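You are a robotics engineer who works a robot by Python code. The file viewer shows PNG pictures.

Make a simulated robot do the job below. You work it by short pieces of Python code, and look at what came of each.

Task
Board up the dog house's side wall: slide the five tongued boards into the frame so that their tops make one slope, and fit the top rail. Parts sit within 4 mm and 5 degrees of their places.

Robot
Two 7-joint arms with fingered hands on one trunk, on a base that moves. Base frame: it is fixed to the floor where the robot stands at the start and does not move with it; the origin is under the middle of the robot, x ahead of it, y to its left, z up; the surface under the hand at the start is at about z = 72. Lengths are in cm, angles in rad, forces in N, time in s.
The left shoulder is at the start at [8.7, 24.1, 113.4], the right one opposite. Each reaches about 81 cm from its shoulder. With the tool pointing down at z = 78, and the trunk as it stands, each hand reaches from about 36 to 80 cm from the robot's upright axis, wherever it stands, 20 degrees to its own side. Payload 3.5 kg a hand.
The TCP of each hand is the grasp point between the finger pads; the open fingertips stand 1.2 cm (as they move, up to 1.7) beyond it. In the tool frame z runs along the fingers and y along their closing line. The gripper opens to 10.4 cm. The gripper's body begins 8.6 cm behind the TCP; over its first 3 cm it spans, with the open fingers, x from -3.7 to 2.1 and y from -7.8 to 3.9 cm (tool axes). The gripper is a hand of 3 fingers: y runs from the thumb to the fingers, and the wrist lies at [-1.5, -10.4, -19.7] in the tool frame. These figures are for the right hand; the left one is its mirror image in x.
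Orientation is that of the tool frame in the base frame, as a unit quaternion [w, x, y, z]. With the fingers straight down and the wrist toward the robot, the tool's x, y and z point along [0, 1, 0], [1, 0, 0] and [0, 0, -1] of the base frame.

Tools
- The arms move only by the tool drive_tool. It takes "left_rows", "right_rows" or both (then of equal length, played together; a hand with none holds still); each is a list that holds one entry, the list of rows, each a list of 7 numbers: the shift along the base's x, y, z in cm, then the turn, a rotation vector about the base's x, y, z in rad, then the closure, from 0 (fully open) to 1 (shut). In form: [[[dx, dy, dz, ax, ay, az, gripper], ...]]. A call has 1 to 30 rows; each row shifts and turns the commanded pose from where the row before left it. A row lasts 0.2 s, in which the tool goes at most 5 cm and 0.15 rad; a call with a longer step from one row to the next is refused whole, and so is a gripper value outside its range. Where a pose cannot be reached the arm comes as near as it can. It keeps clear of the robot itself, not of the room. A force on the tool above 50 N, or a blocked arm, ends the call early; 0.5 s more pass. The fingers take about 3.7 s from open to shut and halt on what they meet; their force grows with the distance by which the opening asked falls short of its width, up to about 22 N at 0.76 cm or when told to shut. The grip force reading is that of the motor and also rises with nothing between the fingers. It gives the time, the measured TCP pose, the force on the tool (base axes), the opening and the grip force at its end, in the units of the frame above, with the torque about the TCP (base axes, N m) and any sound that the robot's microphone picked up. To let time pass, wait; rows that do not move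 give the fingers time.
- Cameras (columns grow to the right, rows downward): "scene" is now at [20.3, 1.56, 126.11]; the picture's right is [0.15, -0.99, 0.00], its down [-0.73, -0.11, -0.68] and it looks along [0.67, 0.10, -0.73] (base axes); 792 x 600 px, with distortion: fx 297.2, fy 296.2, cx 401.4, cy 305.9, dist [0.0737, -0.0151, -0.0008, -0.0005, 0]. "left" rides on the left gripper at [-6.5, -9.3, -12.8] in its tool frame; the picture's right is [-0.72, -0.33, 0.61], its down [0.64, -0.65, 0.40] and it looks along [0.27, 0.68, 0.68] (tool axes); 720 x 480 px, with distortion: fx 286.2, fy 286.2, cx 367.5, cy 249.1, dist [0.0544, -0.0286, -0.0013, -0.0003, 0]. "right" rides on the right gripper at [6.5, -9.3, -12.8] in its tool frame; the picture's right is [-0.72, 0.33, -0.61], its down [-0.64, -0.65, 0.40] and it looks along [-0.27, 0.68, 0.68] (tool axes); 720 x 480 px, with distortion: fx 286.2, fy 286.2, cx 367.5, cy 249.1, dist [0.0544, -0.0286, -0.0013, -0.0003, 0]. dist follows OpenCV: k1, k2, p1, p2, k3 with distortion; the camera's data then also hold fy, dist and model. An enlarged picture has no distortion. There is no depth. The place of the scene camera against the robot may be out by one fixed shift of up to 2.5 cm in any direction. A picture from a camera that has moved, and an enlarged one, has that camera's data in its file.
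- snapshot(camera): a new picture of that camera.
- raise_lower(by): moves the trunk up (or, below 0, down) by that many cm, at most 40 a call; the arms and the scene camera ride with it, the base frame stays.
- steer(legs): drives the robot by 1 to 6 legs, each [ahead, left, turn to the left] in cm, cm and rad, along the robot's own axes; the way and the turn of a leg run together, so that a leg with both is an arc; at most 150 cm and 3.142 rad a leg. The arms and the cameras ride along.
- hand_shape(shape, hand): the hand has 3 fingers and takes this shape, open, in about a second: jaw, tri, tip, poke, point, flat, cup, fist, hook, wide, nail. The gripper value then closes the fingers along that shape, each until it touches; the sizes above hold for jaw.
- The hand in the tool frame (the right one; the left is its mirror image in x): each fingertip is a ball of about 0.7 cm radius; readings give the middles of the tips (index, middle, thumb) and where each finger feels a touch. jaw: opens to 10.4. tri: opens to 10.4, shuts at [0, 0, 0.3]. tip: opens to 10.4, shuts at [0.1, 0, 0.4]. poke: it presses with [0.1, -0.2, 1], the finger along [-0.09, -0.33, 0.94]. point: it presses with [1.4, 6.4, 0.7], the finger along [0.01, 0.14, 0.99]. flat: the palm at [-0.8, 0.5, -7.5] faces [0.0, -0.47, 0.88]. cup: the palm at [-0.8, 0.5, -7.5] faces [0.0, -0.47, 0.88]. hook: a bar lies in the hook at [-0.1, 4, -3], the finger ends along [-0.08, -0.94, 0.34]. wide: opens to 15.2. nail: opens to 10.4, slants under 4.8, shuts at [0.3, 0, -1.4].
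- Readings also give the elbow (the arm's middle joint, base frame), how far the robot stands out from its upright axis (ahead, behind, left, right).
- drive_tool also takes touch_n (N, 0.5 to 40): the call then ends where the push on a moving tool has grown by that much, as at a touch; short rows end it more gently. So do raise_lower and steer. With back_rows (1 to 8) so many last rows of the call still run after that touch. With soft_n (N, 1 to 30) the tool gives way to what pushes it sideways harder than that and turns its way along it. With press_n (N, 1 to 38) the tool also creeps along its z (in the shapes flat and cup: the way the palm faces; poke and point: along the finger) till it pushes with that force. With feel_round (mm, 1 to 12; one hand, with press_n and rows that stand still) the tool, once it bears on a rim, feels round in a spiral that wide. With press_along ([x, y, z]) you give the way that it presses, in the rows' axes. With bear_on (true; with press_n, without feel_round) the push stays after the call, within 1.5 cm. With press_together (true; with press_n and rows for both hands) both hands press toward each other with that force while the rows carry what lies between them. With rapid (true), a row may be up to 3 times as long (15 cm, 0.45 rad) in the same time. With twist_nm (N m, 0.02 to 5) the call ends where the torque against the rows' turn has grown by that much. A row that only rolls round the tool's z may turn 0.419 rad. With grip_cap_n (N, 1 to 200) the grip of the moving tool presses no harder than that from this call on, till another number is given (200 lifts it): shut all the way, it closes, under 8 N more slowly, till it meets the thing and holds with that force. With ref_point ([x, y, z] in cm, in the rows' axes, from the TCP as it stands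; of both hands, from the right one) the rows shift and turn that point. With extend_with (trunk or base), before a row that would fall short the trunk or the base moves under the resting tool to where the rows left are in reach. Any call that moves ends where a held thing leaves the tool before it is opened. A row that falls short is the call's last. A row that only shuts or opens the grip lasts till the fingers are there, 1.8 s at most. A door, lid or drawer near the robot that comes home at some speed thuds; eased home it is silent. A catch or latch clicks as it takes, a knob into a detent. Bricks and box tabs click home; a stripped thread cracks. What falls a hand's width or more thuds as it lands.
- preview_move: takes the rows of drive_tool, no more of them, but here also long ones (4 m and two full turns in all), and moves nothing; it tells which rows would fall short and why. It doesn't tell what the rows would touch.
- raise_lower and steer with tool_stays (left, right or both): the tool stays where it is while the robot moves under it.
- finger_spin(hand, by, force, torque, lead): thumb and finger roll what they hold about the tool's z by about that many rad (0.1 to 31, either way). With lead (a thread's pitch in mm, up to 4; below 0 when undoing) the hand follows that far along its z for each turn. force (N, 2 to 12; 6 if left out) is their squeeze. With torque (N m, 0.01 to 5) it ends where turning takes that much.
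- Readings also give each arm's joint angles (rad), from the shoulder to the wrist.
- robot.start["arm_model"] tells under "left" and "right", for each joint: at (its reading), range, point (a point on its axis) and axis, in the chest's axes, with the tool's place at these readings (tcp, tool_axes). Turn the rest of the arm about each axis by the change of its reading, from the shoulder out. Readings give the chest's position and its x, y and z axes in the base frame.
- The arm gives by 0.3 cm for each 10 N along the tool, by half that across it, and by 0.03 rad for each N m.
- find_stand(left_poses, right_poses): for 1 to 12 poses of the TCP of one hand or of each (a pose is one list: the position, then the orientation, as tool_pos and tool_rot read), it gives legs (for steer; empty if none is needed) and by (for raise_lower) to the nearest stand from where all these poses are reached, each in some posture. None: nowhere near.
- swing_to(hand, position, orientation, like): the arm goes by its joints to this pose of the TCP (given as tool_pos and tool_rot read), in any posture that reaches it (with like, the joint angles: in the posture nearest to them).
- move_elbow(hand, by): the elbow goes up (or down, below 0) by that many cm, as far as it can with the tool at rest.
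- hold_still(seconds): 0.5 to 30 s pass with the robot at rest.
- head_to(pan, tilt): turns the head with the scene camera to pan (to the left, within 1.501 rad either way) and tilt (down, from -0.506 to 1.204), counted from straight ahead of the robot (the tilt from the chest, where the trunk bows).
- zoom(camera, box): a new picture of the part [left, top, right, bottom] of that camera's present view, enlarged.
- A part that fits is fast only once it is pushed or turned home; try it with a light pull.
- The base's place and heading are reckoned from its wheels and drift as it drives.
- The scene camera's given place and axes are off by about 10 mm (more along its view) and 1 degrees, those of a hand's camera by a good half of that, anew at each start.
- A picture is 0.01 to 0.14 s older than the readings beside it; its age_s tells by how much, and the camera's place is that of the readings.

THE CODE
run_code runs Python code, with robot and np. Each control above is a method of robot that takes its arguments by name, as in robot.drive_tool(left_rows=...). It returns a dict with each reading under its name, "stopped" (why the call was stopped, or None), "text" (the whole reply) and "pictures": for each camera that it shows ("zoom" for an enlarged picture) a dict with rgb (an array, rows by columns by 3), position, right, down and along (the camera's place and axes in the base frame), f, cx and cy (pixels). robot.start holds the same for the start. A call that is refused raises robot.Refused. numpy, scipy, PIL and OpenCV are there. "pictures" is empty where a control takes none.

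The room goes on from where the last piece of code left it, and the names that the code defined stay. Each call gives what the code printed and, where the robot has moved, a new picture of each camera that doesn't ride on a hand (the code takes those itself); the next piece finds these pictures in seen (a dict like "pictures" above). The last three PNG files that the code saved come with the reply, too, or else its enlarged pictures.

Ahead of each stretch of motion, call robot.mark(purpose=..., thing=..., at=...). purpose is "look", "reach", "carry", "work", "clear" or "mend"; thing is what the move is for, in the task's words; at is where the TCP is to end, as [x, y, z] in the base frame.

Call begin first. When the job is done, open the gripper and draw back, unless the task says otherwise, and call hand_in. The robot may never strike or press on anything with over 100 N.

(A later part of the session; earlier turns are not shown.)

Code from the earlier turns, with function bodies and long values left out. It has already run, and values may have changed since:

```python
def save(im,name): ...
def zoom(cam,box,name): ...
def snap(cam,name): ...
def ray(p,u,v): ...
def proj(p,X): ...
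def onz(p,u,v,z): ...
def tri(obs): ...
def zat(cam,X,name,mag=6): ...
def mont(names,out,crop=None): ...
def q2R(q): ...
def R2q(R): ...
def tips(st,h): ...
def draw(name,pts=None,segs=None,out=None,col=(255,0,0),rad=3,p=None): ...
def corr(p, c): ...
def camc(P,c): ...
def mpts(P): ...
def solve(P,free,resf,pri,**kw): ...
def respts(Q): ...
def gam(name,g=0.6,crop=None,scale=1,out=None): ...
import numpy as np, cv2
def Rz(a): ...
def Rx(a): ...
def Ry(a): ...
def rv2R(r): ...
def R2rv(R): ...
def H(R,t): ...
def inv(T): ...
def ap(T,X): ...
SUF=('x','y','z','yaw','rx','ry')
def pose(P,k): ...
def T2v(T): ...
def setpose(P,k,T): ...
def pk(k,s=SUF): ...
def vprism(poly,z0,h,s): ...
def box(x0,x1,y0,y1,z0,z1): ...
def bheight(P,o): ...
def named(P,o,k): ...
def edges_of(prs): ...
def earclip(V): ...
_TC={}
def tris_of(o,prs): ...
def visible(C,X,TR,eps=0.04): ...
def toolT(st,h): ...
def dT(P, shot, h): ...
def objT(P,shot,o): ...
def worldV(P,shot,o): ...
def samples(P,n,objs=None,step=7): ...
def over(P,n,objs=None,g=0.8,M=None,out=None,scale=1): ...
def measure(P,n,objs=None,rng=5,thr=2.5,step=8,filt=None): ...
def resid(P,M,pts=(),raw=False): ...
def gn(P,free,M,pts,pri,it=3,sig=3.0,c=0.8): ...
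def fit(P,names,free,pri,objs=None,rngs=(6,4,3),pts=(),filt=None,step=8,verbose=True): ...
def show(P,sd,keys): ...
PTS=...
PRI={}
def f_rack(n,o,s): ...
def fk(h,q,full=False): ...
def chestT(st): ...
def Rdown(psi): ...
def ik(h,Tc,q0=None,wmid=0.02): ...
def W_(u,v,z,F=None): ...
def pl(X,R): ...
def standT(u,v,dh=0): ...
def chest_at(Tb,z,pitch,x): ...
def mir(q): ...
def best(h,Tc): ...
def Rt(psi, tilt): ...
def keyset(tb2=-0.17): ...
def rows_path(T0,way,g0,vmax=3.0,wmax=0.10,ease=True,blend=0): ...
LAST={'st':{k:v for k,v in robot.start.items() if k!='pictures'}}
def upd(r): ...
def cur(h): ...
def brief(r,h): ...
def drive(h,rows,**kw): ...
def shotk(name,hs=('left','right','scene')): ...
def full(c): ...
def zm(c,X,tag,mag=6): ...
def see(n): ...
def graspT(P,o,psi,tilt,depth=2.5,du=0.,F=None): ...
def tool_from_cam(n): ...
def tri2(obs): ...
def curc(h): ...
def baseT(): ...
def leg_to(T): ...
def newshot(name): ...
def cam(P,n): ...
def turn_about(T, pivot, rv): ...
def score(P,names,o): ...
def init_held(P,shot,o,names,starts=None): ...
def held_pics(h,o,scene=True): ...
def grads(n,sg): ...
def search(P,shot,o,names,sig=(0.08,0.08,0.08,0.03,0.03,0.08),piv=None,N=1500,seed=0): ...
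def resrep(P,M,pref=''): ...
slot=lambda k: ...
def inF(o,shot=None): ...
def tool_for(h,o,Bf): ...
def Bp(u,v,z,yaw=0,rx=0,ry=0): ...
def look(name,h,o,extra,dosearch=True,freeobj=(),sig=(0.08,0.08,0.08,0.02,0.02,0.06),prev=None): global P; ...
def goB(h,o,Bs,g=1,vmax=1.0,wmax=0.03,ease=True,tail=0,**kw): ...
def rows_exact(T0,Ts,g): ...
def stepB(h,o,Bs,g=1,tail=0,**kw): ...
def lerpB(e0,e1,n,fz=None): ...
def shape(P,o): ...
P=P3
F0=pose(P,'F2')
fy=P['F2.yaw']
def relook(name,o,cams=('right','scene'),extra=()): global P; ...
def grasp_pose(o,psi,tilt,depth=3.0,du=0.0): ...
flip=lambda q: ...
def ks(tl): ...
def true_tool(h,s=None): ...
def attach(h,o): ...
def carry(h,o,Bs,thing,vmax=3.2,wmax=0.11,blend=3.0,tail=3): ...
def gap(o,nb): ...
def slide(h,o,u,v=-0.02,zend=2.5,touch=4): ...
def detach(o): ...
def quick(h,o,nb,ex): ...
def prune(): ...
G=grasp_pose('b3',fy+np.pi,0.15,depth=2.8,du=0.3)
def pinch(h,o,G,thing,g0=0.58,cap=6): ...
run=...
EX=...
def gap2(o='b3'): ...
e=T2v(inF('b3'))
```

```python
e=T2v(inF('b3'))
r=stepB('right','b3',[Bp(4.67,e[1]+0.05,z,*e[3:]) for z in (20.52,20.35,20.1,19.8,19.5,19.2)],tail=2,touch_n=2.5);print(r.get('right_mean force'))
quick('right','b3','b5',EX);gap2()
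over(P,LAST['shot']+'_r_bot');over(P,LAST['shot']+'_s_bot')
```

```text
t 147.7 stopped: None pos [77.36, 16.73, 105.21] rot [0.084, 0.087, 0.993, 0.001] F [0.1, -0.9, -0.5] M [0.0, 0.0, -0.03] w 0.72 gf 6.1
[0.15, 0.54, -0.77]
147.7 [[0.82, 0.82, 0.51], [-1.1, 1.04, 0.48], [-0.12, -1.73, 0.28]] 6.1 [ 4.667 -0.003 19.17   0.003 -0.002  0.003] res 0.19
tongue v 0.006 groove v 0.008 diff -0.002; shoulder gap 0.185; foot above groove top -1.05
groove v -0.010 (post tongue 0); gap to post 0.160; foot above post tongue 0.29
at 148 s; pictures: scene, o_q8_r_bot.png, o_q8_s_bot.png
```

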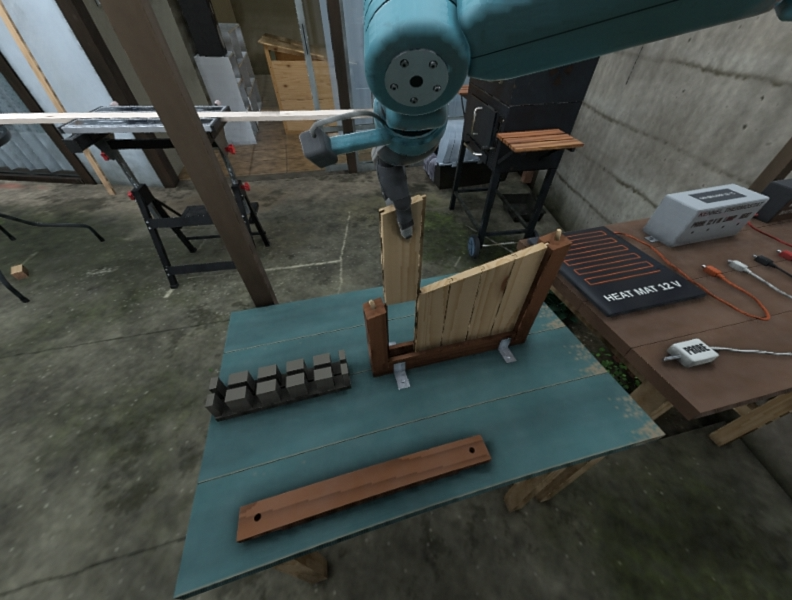

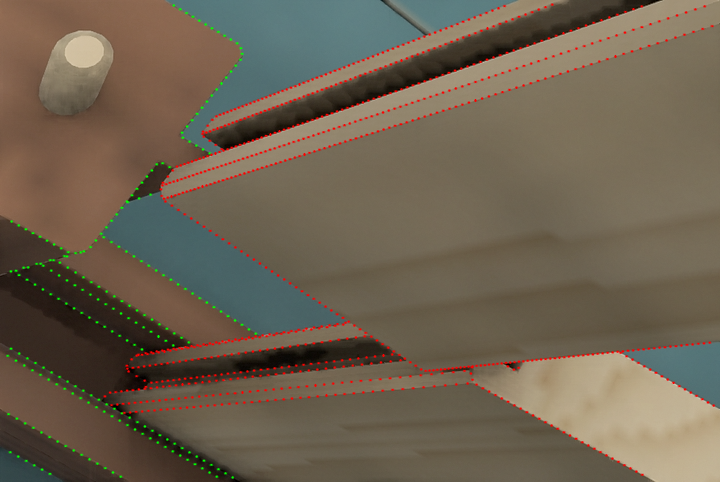

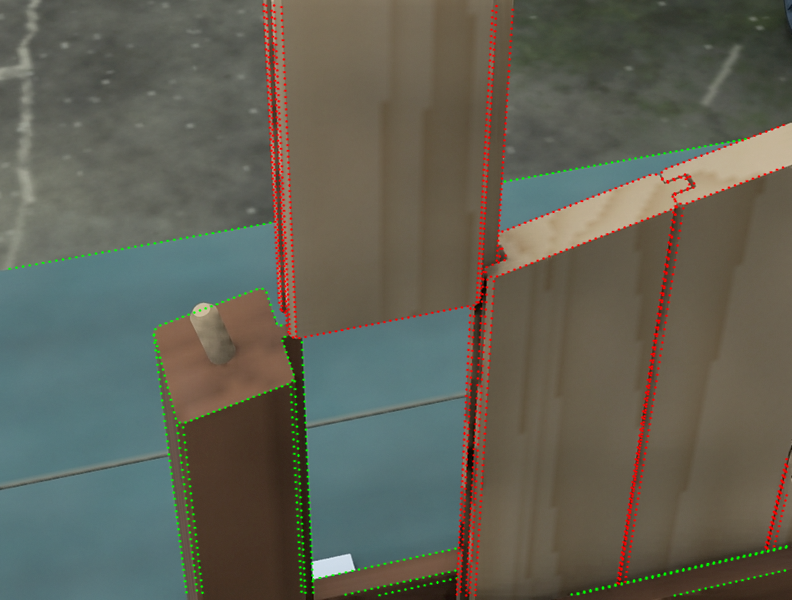

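```python
e=T2v(inF('b3'))
r=stepB('right','b3',[Bp(4.67,0.0,z,*e[3:]) for z in (19.0,18.75,18.45,18.1,17.6,17.0)],tail=0,touch_n=2.5)
quick('right','b3','b5',EX);gap2()
e=T2v(inF('b3'))
if not r['stopped'] and e[2]<17.6 and abs(e[1])<0.15:
    r=slide('right','b3',4.66,0.0,touch=3)
    EX['right']=[('np',(0,0,14),4),('nb',(12,-1,14),4),('fb',(18,-1,5),4)]
    look('g6','right','b3',EX,freeobj=['b5'],sig=(0.06,0.06,0.1,0.008,0.008,0.02));gap('b3','b5');gap2()
over(P,LAST['shot']+'_s_bot');over(P,LAST['shot']+'_s_top')
```

```text
t 149.4 stopped: None pos [77.37, 16.68, 103.3] rot [0.084, 0.088, 0.993, 0.001] F [0.6, 0.4, -0.7] M [-0.04, 0.0, 0.01] w 0.72 gf 6.8
149.4 [[0.82, 0.82, 0.51], [-1.1, 1.04, 0.48], [-0.12, -1.73, 0.28]] 6.8 [ 4.605 -0.002 17.081  0.002 -0.002  0.005] res 0.18
tongue v 0.004 groove v 0.007 diff -0.003; shoulder gap 0.247; foot above groove top -3.15
groove v -0.006 (post tongue 0); gap to post 0.098; foot above post tongue -1.79
t 155.9 stopped: None pos [77.38, 16.76, 88.68] rot [0.085, 0.091, 0.992, 0.002] F [-0.4, 0.5, -0.3] M [-0.01, 0.01, -0.03] w 0.62 gf 6.1
[-0.32, 0.34, -0.8] [[0.82, 0.82, 0.51], [-1.02, 0.91, 0.45], [0.1, -1.8, 0.39]]
search [-0.016  0.004 -0.044  0.004  0.001  0.004] 519
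g6_r_top frame:76/0.26 table:10/1.29 b3:119/0.13 b5:74/0.21
g6_r_mid frame:228/0.31 table:10/1.23 b1:31/0.30 b3:91/0.13 b5:69/0.24
g6_r_bot frame:211/0.68 b3:39/0.04 b5:58/0.13
g6_s_top frame:240/0.17 table:54/0.43 b1:103/0.13 b3:80/0.14 b4:28/0.12 b5:110/0.17
g6_s_mid frame:248/0.23 table:57/0.52 b1:90/0.16 b3:84/0.15 b4:25/0.19 b5:97/0.19
g6_s_bot frame:317/0.29 b1:22/0.68 b3:60/0.17 b4:7/0.21 b5:73/0.28
g6_s_fb frame:264/0.40 table:34/0.53 b1:105/0.12 b2:70/0.09 b3:82/0.17 b4:45/0.16 b5:96/0.15
g6_s_ft frame:121/0.16 table:29/0.20 b1:77/0.16 b2:116/0.11 b4:64/0.14 b5:29/0.13
g6_s_np frame:231/0.21 table:50/0.50 b1:42/0.16 b3:83/0.17 b5:111/0.16
g6_s_rb frame:5/0.64 table:153/0.16 rail:161/0.12
g6_r_np frame:246/0.23 table:2/0.38 b3:20/0.36
g6_r_nb frame:144/0.51 b1:85/0.25 b2:6/0.18 b3:12/0.08 b4:37/0.12 b5:115/0.21
g6_r_fb frame:287/0.55 b1:53/0.13 b2:31/0.10 b3:28/0.06 b4:30/0.08 b5:118/0.15
corr [[-0.09   0.07   0.018  1.04  -1.197 -0.466]
 [-0.002 -0.047  0.03   0.213  0.043  0.239]] ['right', 'scene']
change in hand: turn [ 0.009 -0.001  0.001] foot [-0.003  0.107 -0.018] TCP in part [ 0.448  0.497 14.384]
b3 in frame [ 4.625  0.06   2.436 -0.005  0.006  0.002]
b5 in frame [10.445  0.026  2.239  0.01   0.001  0.   ]
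tongue v 0.045 groove v -0.001 diff 0.046; shoulder gap 0.209; foot above groove top -17.79
groove v 0.071 (post tongue 0); gap to post 0.118; foot above post tongue -16.44
at 156 s; pictures: scene, o_g6_s_bot.png, o_g6_s_top.png
```

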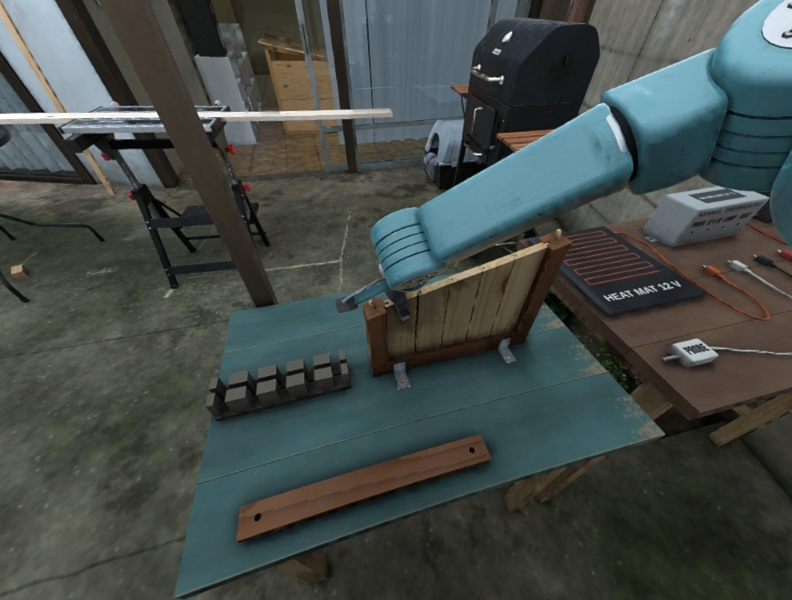

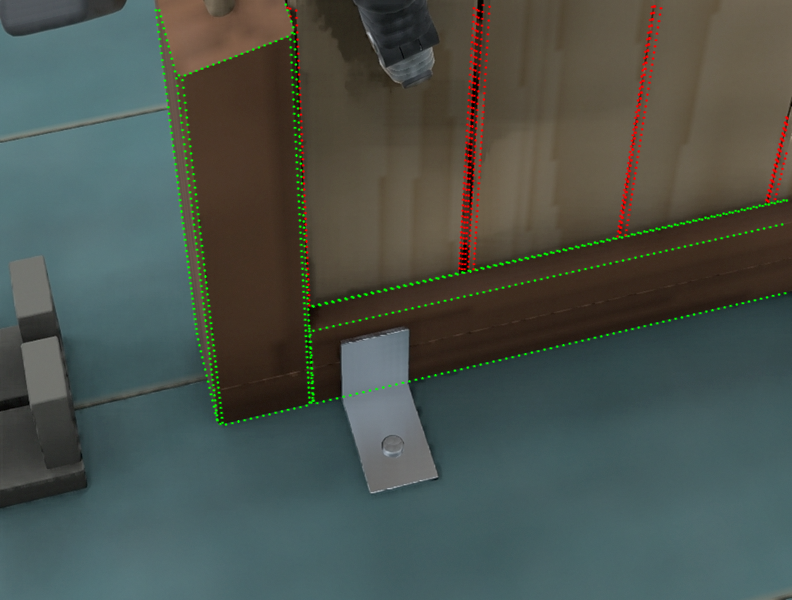

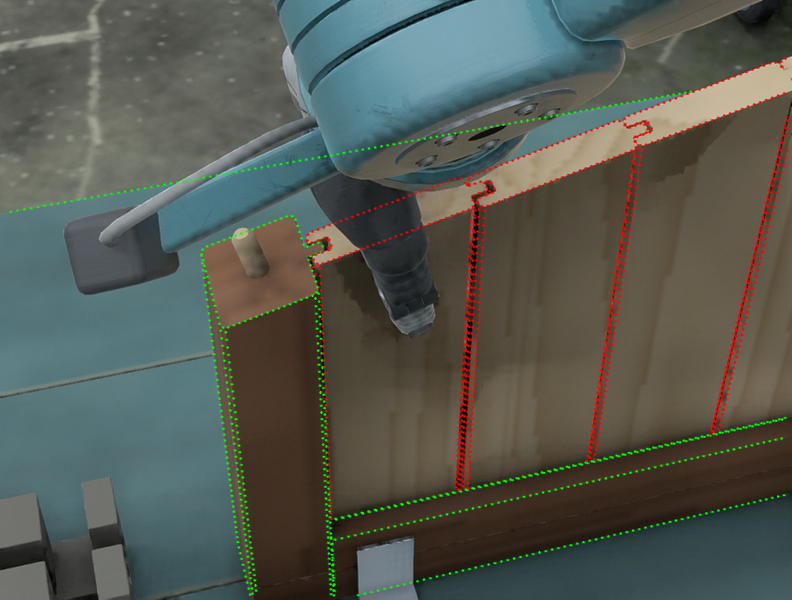

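```python
e=T2v(inF('b3'))
r=stepB('right','b3',[Bp(e[0]+0.03,e[1],z,*e[3:]) for z in (2.36,2.27,2.18,2.10)],tail=2,touch_n=3);print(r.get('right_mean force'))
quick('right','b3','b5',EX)
assert abs(inF('b3')[2,3]-2.24)<0.1
detach('b3')
T0=true_tool('right')
RL=F0@pose(P,'railr');print(T2v(pose(P,'railr')))
G=H(Rt(fy+P['railr.yaw']+np.pi/2,0),ap(RL,[0,0,-0.6]));G[:3,3]+=0.25*G[:3,1]+0.1*G[:3,0]
A=G.copy();A[2,3]+=6
U=T0.copy();U[2,3]+=8.0;U[:3,3]-=0.6*F0[:3,0]
U2=H(Rt(fy+np.pi/2,0.1),W_(0.5,-12,23.5))
rows,poses=rows_path(T0,[(U,0.58),(U2,0.45),(A,0.32)],0.58,vmax=3.0,wmax=0.12,blend=2.5)
pv=robot.preview_move(right_rows=[rows+rows_exact(A,[G],0.32)])['text'];print(len(rows),pv)
print(np.array([ap(inv(F0),T[:3,3]) for T in poses]).round(1))
```

```text
t 157.5 stopped: None pos [77.37, 16.77, 88.46] rot [0.085, 0.091, 0.992, 0.002] F [0.3, -0.2, 1.9] M [-0.03, 0.0, 0.0] w 0.63 gf 6.3
[-0.75, -0.15, 1.72]
157.5 [[0.82, 0.82, 0.51], [-1.0, 1.04, 0.36], [0.1, -1.8, 0.39]] 6.3 [ 4.703  0.046  2.235 -0.005  0.005  0.001] res 0.2
tongue v 0.030 groove v -0.001 diff 0.030; shoulder gap 0.131; foot above groove top -17.99
[ -5.347 -20.947   2.315  -0.002   0.      0.   ]
16 every row is in reach
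right fingertips at the last pose, as now bent (base frame): [[63.5, -2.0, 72.9], [65.2, -2.0, 73.0], [63.7, -4.6, 73.0]]
[[  5.1   0.5  17.6]
 [  5.    0.5  19.6]
 [  4.7   0.4  22.4]
 [  4.3  -0.5  24.1]
 [  3.5  -2.9  24.3]
 [  2.6  -5.6  24.1]
 [  1.7  -8.3  23.8]
 [  0.8 -10.8  23.4]
 [ -0.  -12.8  22. ]
 [ -0.9 -14.1  19.7]
 [ -1.8 -15.4  17.3]
 [ -2.7 -16.7  14.9]
 [ -3.6 -18.   12.6]
 [ -4.5 -19.3  10.2]
 [ -5.1 -20.2   8.5]
 [ -5.4 -20.7   7.7]]
at 158 s; pictures: scene, 852_zoom.png, 853_zoom.png, 854_zoom.png
```

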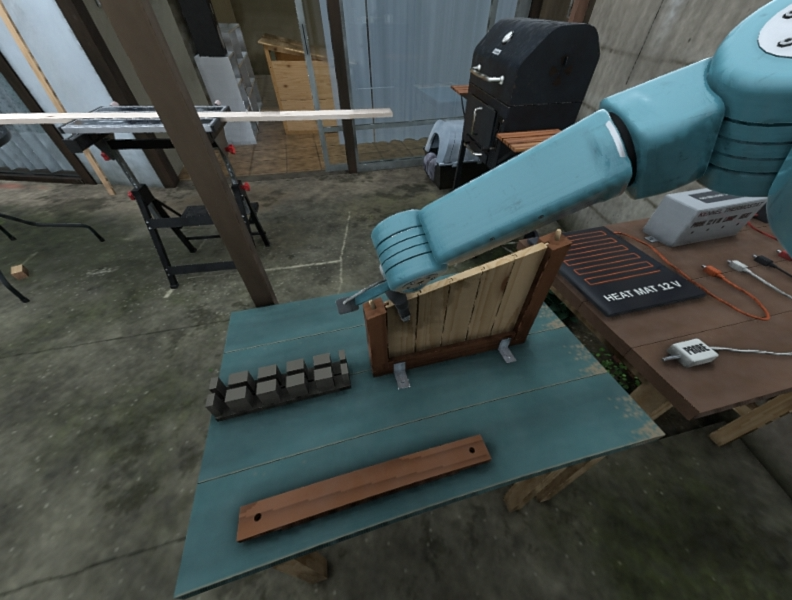

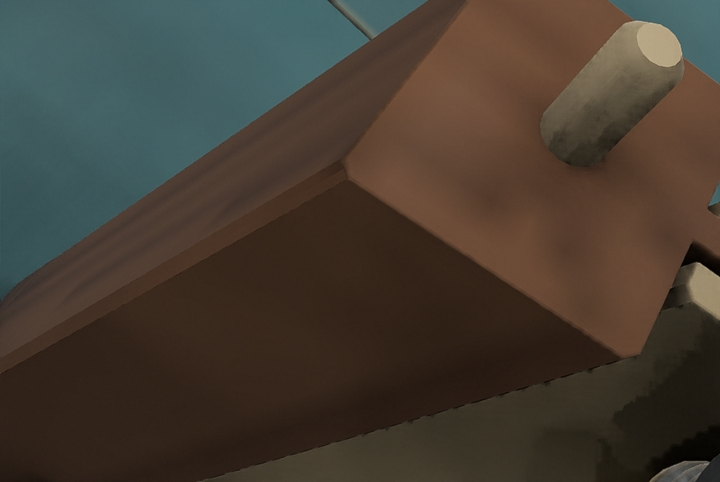

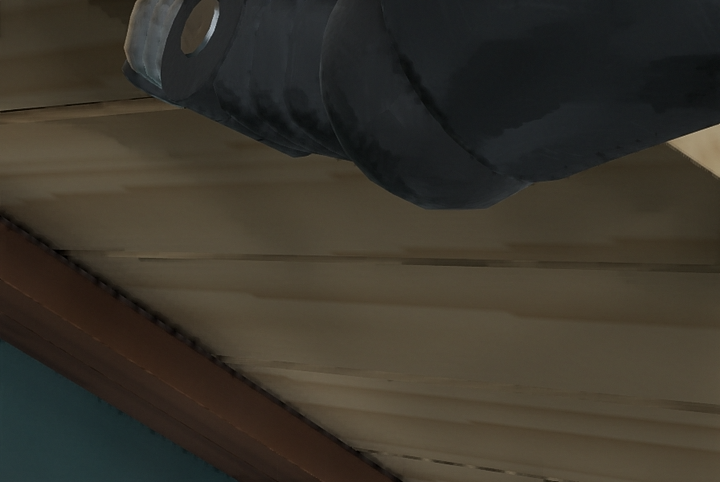

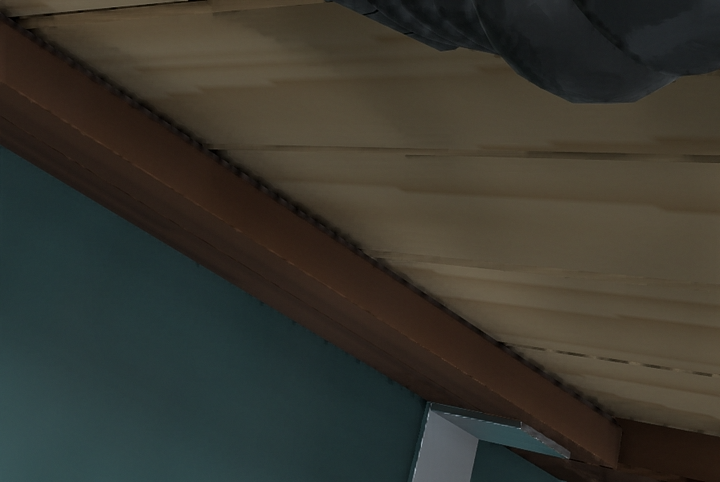

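```python
robot.mark(purpose='clear',thing='shortest tongued board',at=[float(x) for x in U[:3,3]])
r=drive('right',[[0,0,0,0,0,0,0.58]])
assert r['right_gripper_width']>3
robot.mark(purpose='reach',thing='top rail',at=[float(x) for x in G[:3,3]])
r=drive('right',rows+[[0,0,0,0,0,0,0.32]]);print(r['right_joint angles'],r['right_elbow'],r['chest position'],r['right_fingertips'])
prune()
look('h1','right',None,{'scene':[('rk',(-15,0,10),4),('np',(2,0,12),5),('w',(12,0,16),5),('fp',(27,0,22),5),('ra',(-22,-21,2),5)],'right':[('ra',(-20,-21,2),4),('rm',(-11,-21,2),3),('np',(0,0,12),4),('w',(10,0,12),4),('c2',(-30,22,0),5)]},freeobj=['b3'])
over(P,full('right'));over(P,'h1_s_np');over(P,'h1_r_ra')
print(T2v(inv(G)@true_tool('right')))
```

```text
t 159.0 stopped: None pos [77.43, 16.78, 88.24] rot [0.085, 0.091, 0.992, 0.002] F [-0.3, -0.5, 0.3] M [0.01, -0.03, -0.03] w 4.35 gf 0.0
t 162.6 stopped: None pos [64.01, -2.86, 79.35] rot [0.002, 0.068, 0.998, -0.001] F [0.5, -0.6, -0.7] M [0.0, 0.01, 0.04] w 6.95 gf 0.0
[1.696, 0.162, -2.108, 2.293, 0.658, -1.653, 2.327] [87.34, -2.0, 110.2] [57.72, -31.26, 113.73] [[0.59, 4.2, 0.38], [-1.13, 4.22, 0.49], [-0.02, -4.29, 0.3]]
h1_s_rk frame:107/0.16 table:122/0.23 b3:35/0.14
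h1_s_np frame:220/0.20 table:89/0.16 b1:49/0.27 b3:94/0.14 b5:115/0.19
h1_s_w frame:168/0.10 table:60/0.07 b1:73/0.19 b2:1/0.21 b3:93/0.15 b4:40/0.11 b5:111/0.16
h1_s_fp table:11/0.09 b1:65/0.24 b2:1/0.31 b4:36/0.13 b5:24/0.09
h1_s_ra table:91/0.43 rail:152/0.14
h1_r_ra rail:95/0.54
h1_r_rm table:13/0.76 rail:162/0.22
h1_r_np frame:222/0.21 table:30/0.23 b3:3/0.08
h1_r_w frame:13/0.26 b3:19/0.30 b5:35/0.36
h1_r_c2 table:35/0.11
corr [[-0.019 -0.006  0.022  0.13   0.181  0.001]
 [ 0.03   0.008  0.096  1.25  -2.237  0.629]] ['scene', 'right']
b3 in frame [ 4.7    0.064  2.248 -0.006  0.001  0.   ]
[-0.015 -0.095 -5.935  0.    -0.    -0.006]
at 163 s; pictures: scene, o_h1_right.png, o_h1_s_np.png, o_h1_r_ra.png
```

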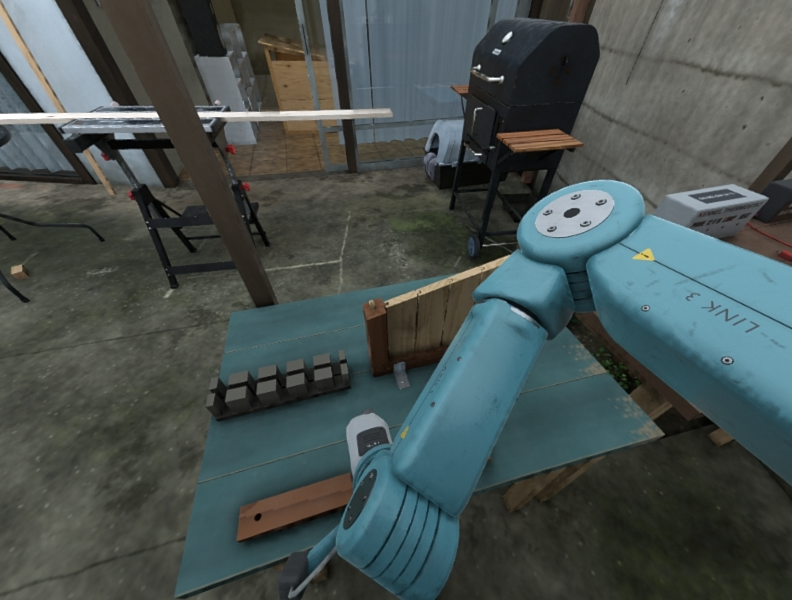

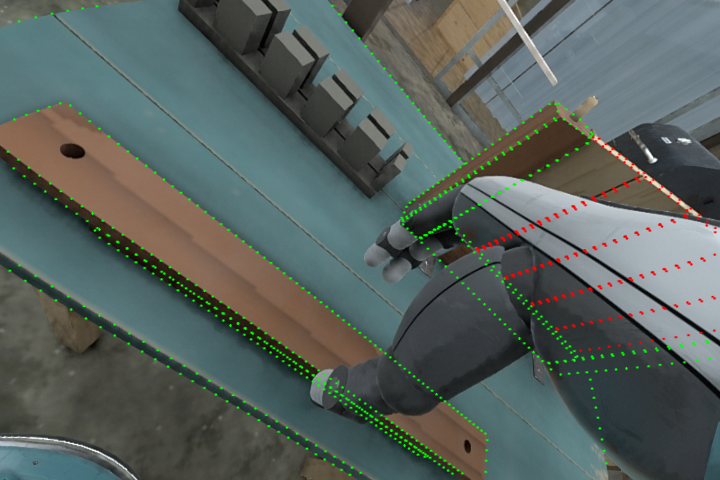

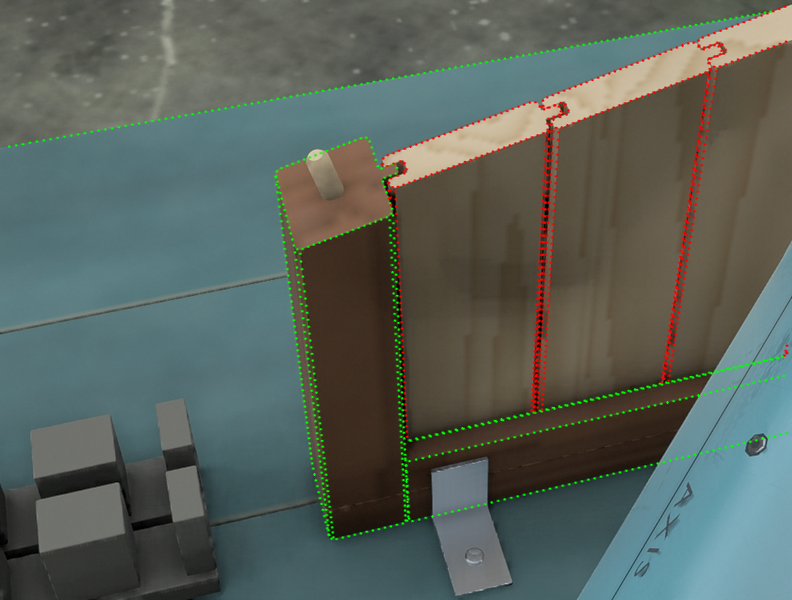

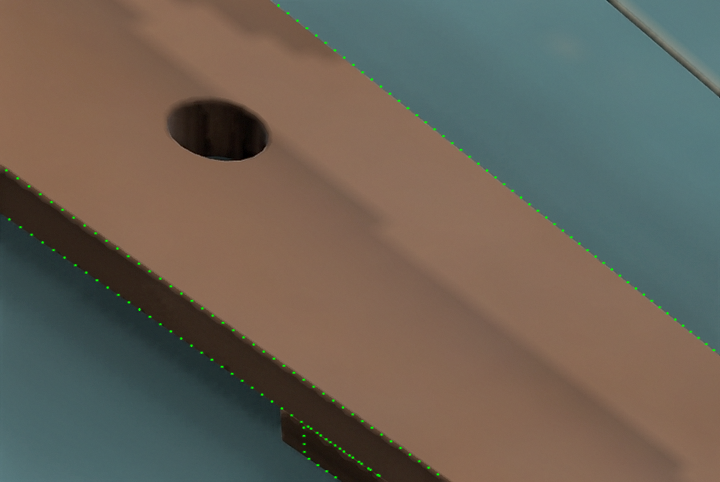

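```python
_shape2=shape
def shape(P,o):
    out=_shape2(P,o)
    if o=='rail':
        a=np.arange(16)*np.pi/8;rr=P['hr']/np.cos(np.pi/16)
        for c in (P['rh1'],-P['rh2']): out.append(vprism(np.c_[c+rr*np.cos(a),rr*np.sin(a)],-P['rt'],0,0))
    return out
P['hr']=0.47;P['rcl2']=13.75;PRI['rcl2']=(13.75,0.3);_TC.pop('rail')
zm('right',W_(9,-21,2),'rb',6);zm('right',W_(-23,-21,2),'re',4)
dp=[('d4_r_fp','frame','fd',553,264),('g3_r_np','frame','nd',381,197),('c3_r_bot','frame','fd',548,357),('c4_r_bot','frame','fd',591,343),('q8_r_bot','frame','nd',84,52),('d3_s_bot','frame','fd',737,153),('g1_s_np','frame','nd',264,135),('q10_r_np','frame','nd',659,43)]
NR=['s_ra','l_ra','r_ra','s_rb','r_rb','l_rail','a1_r_rail','a3_r_rail','a3_r_rail2','c2_s_ra','c2_s_rb','h1_r_ra','h1_r_rm','h1_r_rb','h1_r_re','h1_s_ra','h1_r_np','h1_r_c2']
fr=['dh','dx','dx2','hr','rh1','rh2','rcl','rcl2','rt','rH','rW','rL']+pk('railr',SUF[:4])+shotk('h1',['right'])
P,sd,M=fit(P,NR,fr,PRI,pts=PTS+dp,rngs=(5,3,3),step=6,filt=f_rack)
show(P,sd,fr);print(resid(P,[],dp)/2);resrep(P,M,'h1')
print('dowel spacing',np.linalg.norm(named(P,'frame','fd')-named(P,'frame','nd')),'holes',P['rh1']+P['rh2'])
nrm=np.array([-P['s'],0,1])/np.hypot(1,P['s']);tan=np.array([1,0,P['s']])/np.hypot(1,P['s'])
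def ring(c,rad): a=np.linspace(0,2*np.pi,24);return ap(F0,c+rad*(np.cos(a)[:,None]*tan+np.sin(a)[:,None]*np.array([0,1,0])))
nd=named(P,'frame','nd')
draw('q10_r_np',np.vstack([ring(nd,0.25),ring(nd-0.25*nrm,0.4),ring(nd-P['dh']*nrm,0.4)]),p=cam(P,'q10_r_np'),rad=0.6);over(P,'h1_r_ra');over(P,'r_rb')
```

```text
rng 5 n 4795 med 0.202
rng 3 n 4795 med 0.197
rng 3 n 4793 med 0.195
dh=1.932±0.015, dx=-0.001±0.010, dx2=0.297±0.016, hr=0.469±0.005, rh1=16.567±0.017, rh2=16.555±0.011, rcl=13.764±0.035, rcl2=13.741±0.021, rt=1.279±0.013, rH=2.290±0.013, rW=3.987±0.004, rL=38.110±0.014, railr.x=-5.345±0.007, railr.y=-20.948±0.002, railr.z=2.314±0.006, railr.yaw=-0.002±0.000, h1.right0=0.034±0.008, h1.right1=0.004±0.004, h1.right2=0.115±0.009, h1.right3=0.001±0.000, h1.right4=-0.001±0.001, h1.right5=0.001±0.000
[-0.365  1.207 -0.069  0.568 -0.64   0.616 -1.415  1.603 -0.29  -1.036  0.164 -1.091 -1.377 -0.511 -0.03   0.715]
h1_r_ra rail:149/0.32
h1_r_rm table:14/0.91 rail:216/0.15
h1_r_rb rail:273/0.36
h1_r_re rail:140/0.37
h1_s_ra table:121/0.42 rail:218/0.12
h1_r_np frame:292/0.30 table:39/0.52 b3:6/0.40
h1_r_c2 table:47/0.20
dowel spacing 33.10413747505749 holes 33.12246723698152
at 163 s; pictures: o_q10_r_np.png, o_h1_r_ra.png, o_r_rb.png
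```

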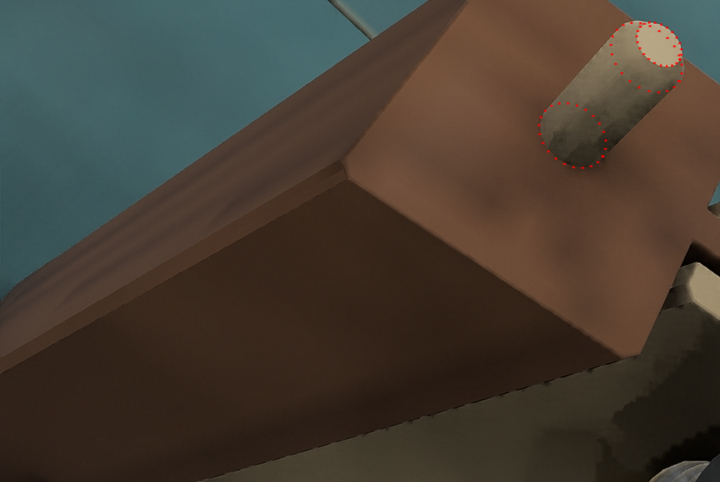

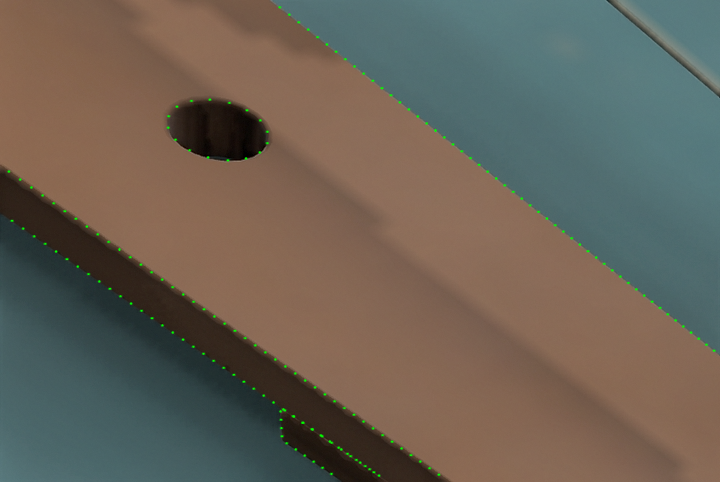

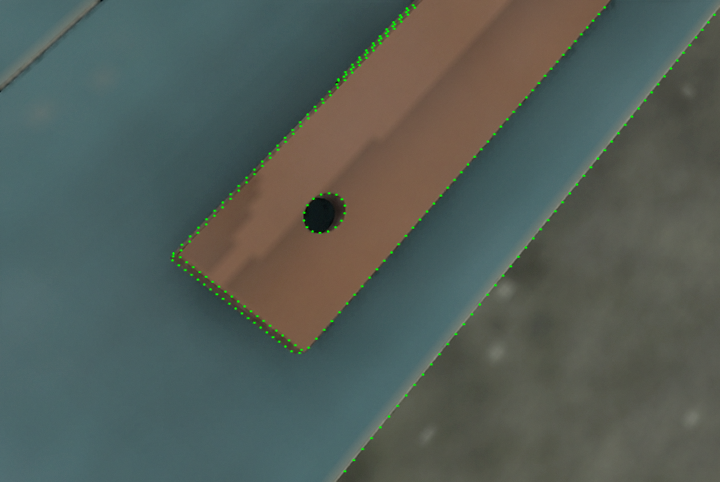

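```python
RL=F0@pose(P,'railr')
G=H(Rt(fy+P['railr.yaw']+np.pi/2,0),ap(RL,[0,0,-0.58]));G[:3,3]+=0.25*G[:3,1]+0.08*G[:3,0]
rows,_=rows_path(true_tool('right'),[(G,0.44)],0.32,vmax=2.0)
robot.mark(purpose='reach',thing='top rail',at=[float(x) for x in G[:3,3]])
r=drive('right',rows+[[0,0,0,0,0,0,0.47]]+[[0,0,0,0,0,0,1.0]]*3,grip_cap_n=7);print(r['right_fingertips'],r.get('right_touch'),r.get('right_mean force'))
attach('right','rail')
_hp=held_pics
def held_pics(h,o,scene=True):
    if o!='rail': return _hp(h,o,scene)
    B=objT(P,LAST['shot'],o)
    ns=[zm(h,ap(B,[-16,0,-0.5]),'top',3),zm(h,ap(B,[-7,0,-0.5]),'mid',2.5),zm(h,ap(B,[15.5,0,-1]),'bot',5)]
    ss=[zm('scene',ap(B,[-15,0,-1.5]),'top',6),zm('scene',ap(B,[15,0,-1.5]),'bot',6)]
    return [n for n in ns if n],[n for n in ss if n]
look('h2','right','rail',{'scene':[('rk',(-15,0,10),4),('np',(2,0,12),5)],'right':[('np',(0,0,10),4),('c2',(-30,22,0),5),('te',(-10,-26,0),3)]},sig=(0.06,0.06,0.06,0.02,0.005,0.015))
over(P,full('right'));over(P,'h2_s_top')
```

```text
t 165.9 stopped: None pos [64.11, -2.88, 73.42] rot [-0.001, 0.067, 0.998, 0.0] F [0.2, 0.4, 0.4] M [0.03, -0.02, 0.04] w 3.57 gf 7.1
[[0.63, 2.43, 0.4], [-1.13, 2.38, 0.4], [-0.02, -2.7, 0.31]] [[0.5, 1.96, 0.39], [-1.17, 1.95, 0.42], [0.03, -2.16, 0.35]] [0.15, -0.1, 0.1]
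TCP in part [-0.003  0.384 -0.547]
not in view right c2
search [ 0.152  0.177  0.214 -0.032 -0.001  0.005] 344
h2_r_top rail:110/0.29
h2_r_mid table:10/1.56 rail:147/0.13
h2_r_bot rail:217/0.33
h2_s_top table:70/0.81 rail:197/0.14
h2_s_bot table:60/0.26 rail:8/0.32
h2_s_rk frame:103/0.11 table:124/0.47 b3:37/0.10
h2_s_np frame:244/0.16 table:89/0.23 b1:42/0.35 b3:89/0.11 b5:102/0.18
h2_r_np frame:218/0.10 table:24/0.04 b3:12/0.19 b5:19/0.25
h2_r_te table:77/0.25 rail:50/0.21
corr [[-0.054 -0.105 -0.038  0.293 -0.143  1.84 ]
 [-0.003 -0.008  0.008  0.408  0.286 -0.037]] ['right', 'scene']
change in hand: turn [-0.01  -0.002  0.003] foot [0.106 0.217 0.186] TCP in part [-0.11   0.175 -0.731]
rail in frame [ -5.318 -20.856   2.347   0.002  -0.011  -0.001]
at 166 s; pictures: scene, o_h2_right.png, o_h2_s_top.png
```

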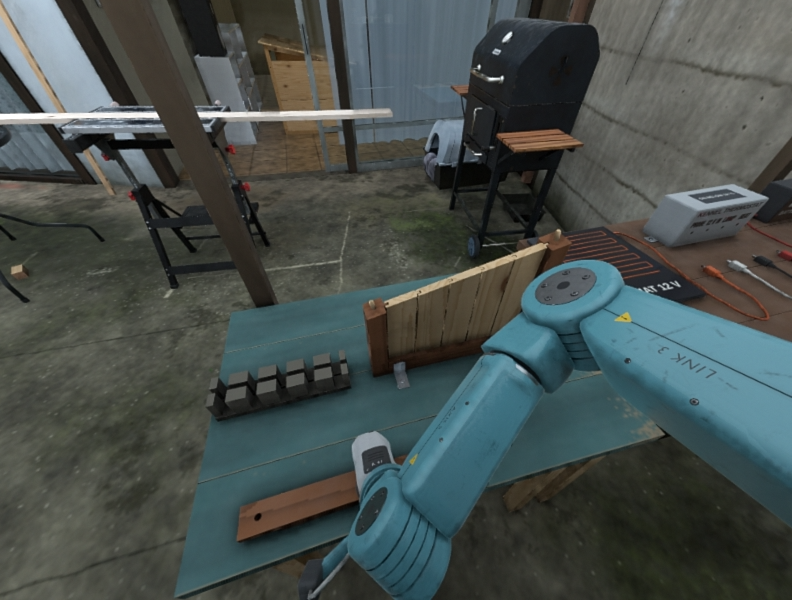

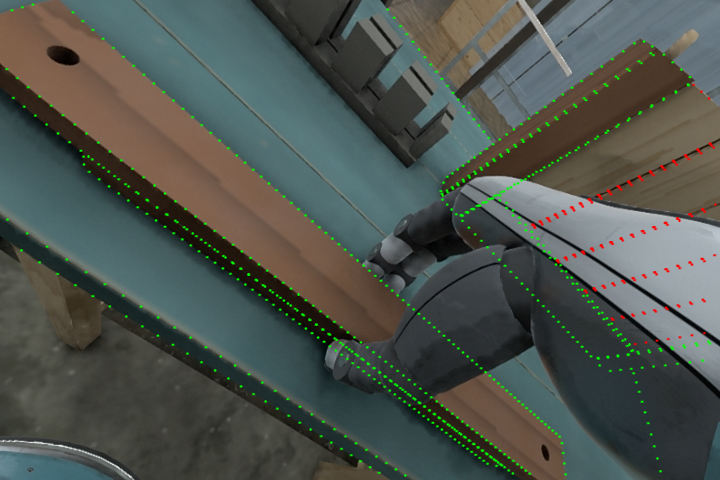

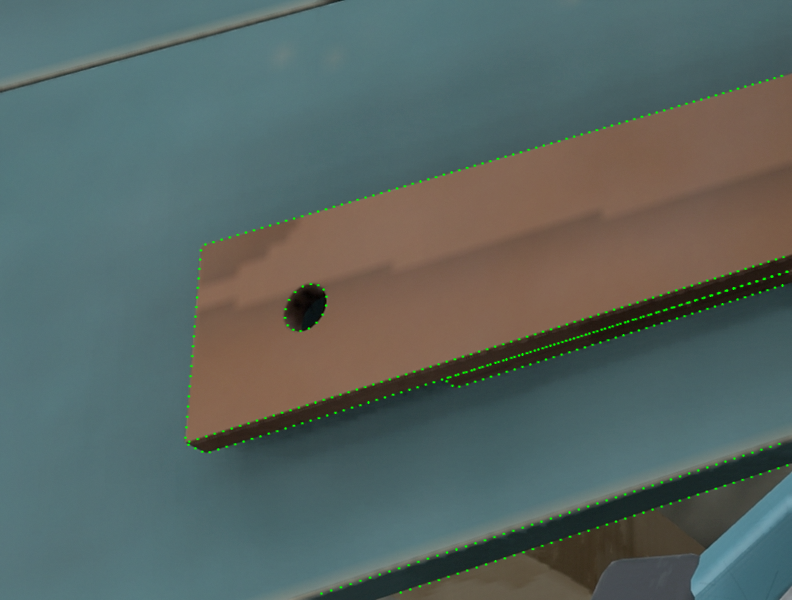

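```python
nd=named(P,'frame','nd');fd=named(P,'frame','fd')
RF=H(Ry(-np.arctan(P['s'])),(nd+fd)/2+(P['rt']-P['dh'])*nrm);print(T2v(RF))
def Rp(x,y,h,yaw=0,rx=0,ry=0): return RF@Bp(x,y,h,yaw,rx,ry)
def railrep():
    D=inv(RF)@inF('rail');print('rail vs seat',T2v(D))
    for nm,c,d in (('near',-P['rh2'],nd),('far',P['rh1'],fd)):
        hole=ap(D,[c,0,-P['rt']]);tip=ap(inv(RF),d);print(' ',nm,'hole mouth - dowel tip',hole-tip,'above post',round(hole[2]+P['rt'],3))
    return T2v(D)
e=T2v(inF('rail'))
run=carry('right','rail',[Bp(e[0],e[1],7,*e[3:]),Bp(10,-12,28.5,0,0,-0.2),Rp(0,-2,5.6),Rp(0,0,3.6)],'top rail',vmax=2.4,wmax=0.06,blend=2.5,tail=4)
```

```text
[15.748  0.    23.564 -0.     0.    -0.245]
clearance [16.8, 16.8, 16.6, 16.1, 15.4, 14.6, 13.9, 13.2, 12.5, 11.7, 11.0, 10.3, 9.9, 9.6, 9.1, 8.1, 6.6, 5.1, 3.9, 3.1, 2.2, 1.7]
22 every row is in reach
at 166 s; pictures: scene
```

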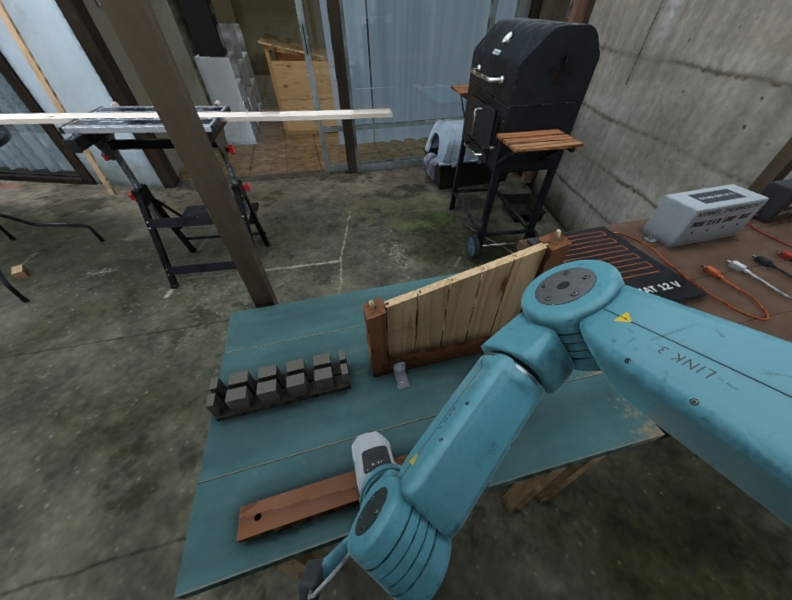

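```python
run=carry('right','rail',[Bp(e[0],e[1],7,*e[3:]),Bp(10,-12,29,0,0,-0.2),Rp(0,-2,6.2),Rp(0,0,5.0)],'top rail',vmax=2.4,wmax=0.06,blend=2.5,tail=4)
r=run()
EX={'scene':[('np',(2,0,9),5),('w',(15,0,10),4),('fp',(29,0,12),5),('rk',(-20,0,0),3),('c4',(35,-22,0),4)],'right':[('np',(1,-2,12),4),('w',(12,-1,6),3),('fp',(30,-2,18),4)]}
prune()
look('h3','right','rail',EX,sig=(0.1,0.1,0.1,0.03,0.025,0.03));railrep()
over(P,full('right'));over(P,'h3_s_top');over(P,'h3_s_bot')
```

```text
clearance [16.8, 16.8, 16.6, 16.1, 15.4, 14.7, 14.0, 13.3, 12.5, 11.8, 11.1, 10.5, 10.1, 9.8, 9.4, 8.7, 7.3, 5.8, 4.5, 3.9, 3.5, 3.1]
22 every row is in reach
t 171.2 stopped: None pos [86.68, 15.32, 99.56] rot [0.121, 0.067, 0.99, -0.001] F [0.4, 0.2, -0.3] M [0.01, 0.01, -0.01] w 3.5 gf 7.0
[[0.63, 2.43, 0.4], [-1.13, 2.38, 0.4], [-0.02, -2.7, 0.31]] [[0.62, 1.91, 0.42], [-1.1, 1.8, 0.37], [0.01, -2.15, 0.33]] [2.014, 0.829, -1.707, 1.957, 1.054, -1.478, 1.103]
search [-0.007 -0.016 -0.031  0.002 -0.022 -0.01 ] 586
h3_r_top frame:13/0.60 table:38/0.07 rail:108/0.23
h3_r_mid frame:6/0.27 table:14/0.11 rail:139/0.11 b1:5/0.30 b3:33/0.26 b5:60/0.42
h3_r_bot frame:21/0.33 rail:177/0.51 b2:2/0.77
h3_s_top frame:87/0.18 table:29/0.54 rail:225/0.17 b3:94/0.18 b5:95/0.23
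h3_s_bot frame:82/0.20 rail:230/0.34 b1:1/0.71 b2:51/0.11 b4:43/0.08
h3_s_np frame:245/0.27 table:22/0.48 rail:91/0.30 b1:25/0.23 b3:81/0.14 b5:100/0.17
h3_s_w frame:295/0.21 table:15/0.20 rail:157/0.23 b1:50/0.16 b2:54/0.07 b3:61/0.09 b4:54/0.13 b5:82/0.20
h3_s_fp frame:270/0.29 table:53/0.17 rail:72/0.25 b1:64/0.28 b2:73/0.09 b4:100/0.13 b5:44/0.07
h3_s_rk frame:82/0.21 table:90/0.25 rail:20/0.34 b3:41/0.15
h3_s_c4 table:178/0.15
h3_r_np frame:119/0.34 rail:49/0.15 b3:108/0.19 b5:21/0.22
h3_r_w frame:205/0.46 rail:40/0.07 b1:25/0.23 b2:9/0.19 b3:42/0.26 b4:22/0.08 b5:79/0.38
h3_r_fp frame:207/0.15 table:8/0.46 rail:42/0.22 b1:1/0.94 b2:128/0.10 b4:80/0.12
corr [[-0.063 -0.035  0.082  0.276 -1.057  0.803]
 [ 0.011 -0.034  0.019  0.005  0.128  0.525]] ['right', 'scene']
change in hand: turn [ 0.003 -0.022 -0.011] foot [-0.035 -0.013 -0.034] TCP in part [-0.092  0.185 -0.696]
rail in frame [14.513  0.029 28.388 -0.009  0.01  -0.265]
rail vs seat [-0.028  0.029  4.979 -0.011  0.007 -0.02 ]
  near hole mouth - dowel tip [-0.001  0.228  2.711] above post 4.642
  far hole mouth - dowel tip [ 0.009 -0.151  3.385] above post 5.317
at 171 s; pictures: scene, o_h3_right.png, o_h3_s_top.png, o_h3_s_bot.png
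```

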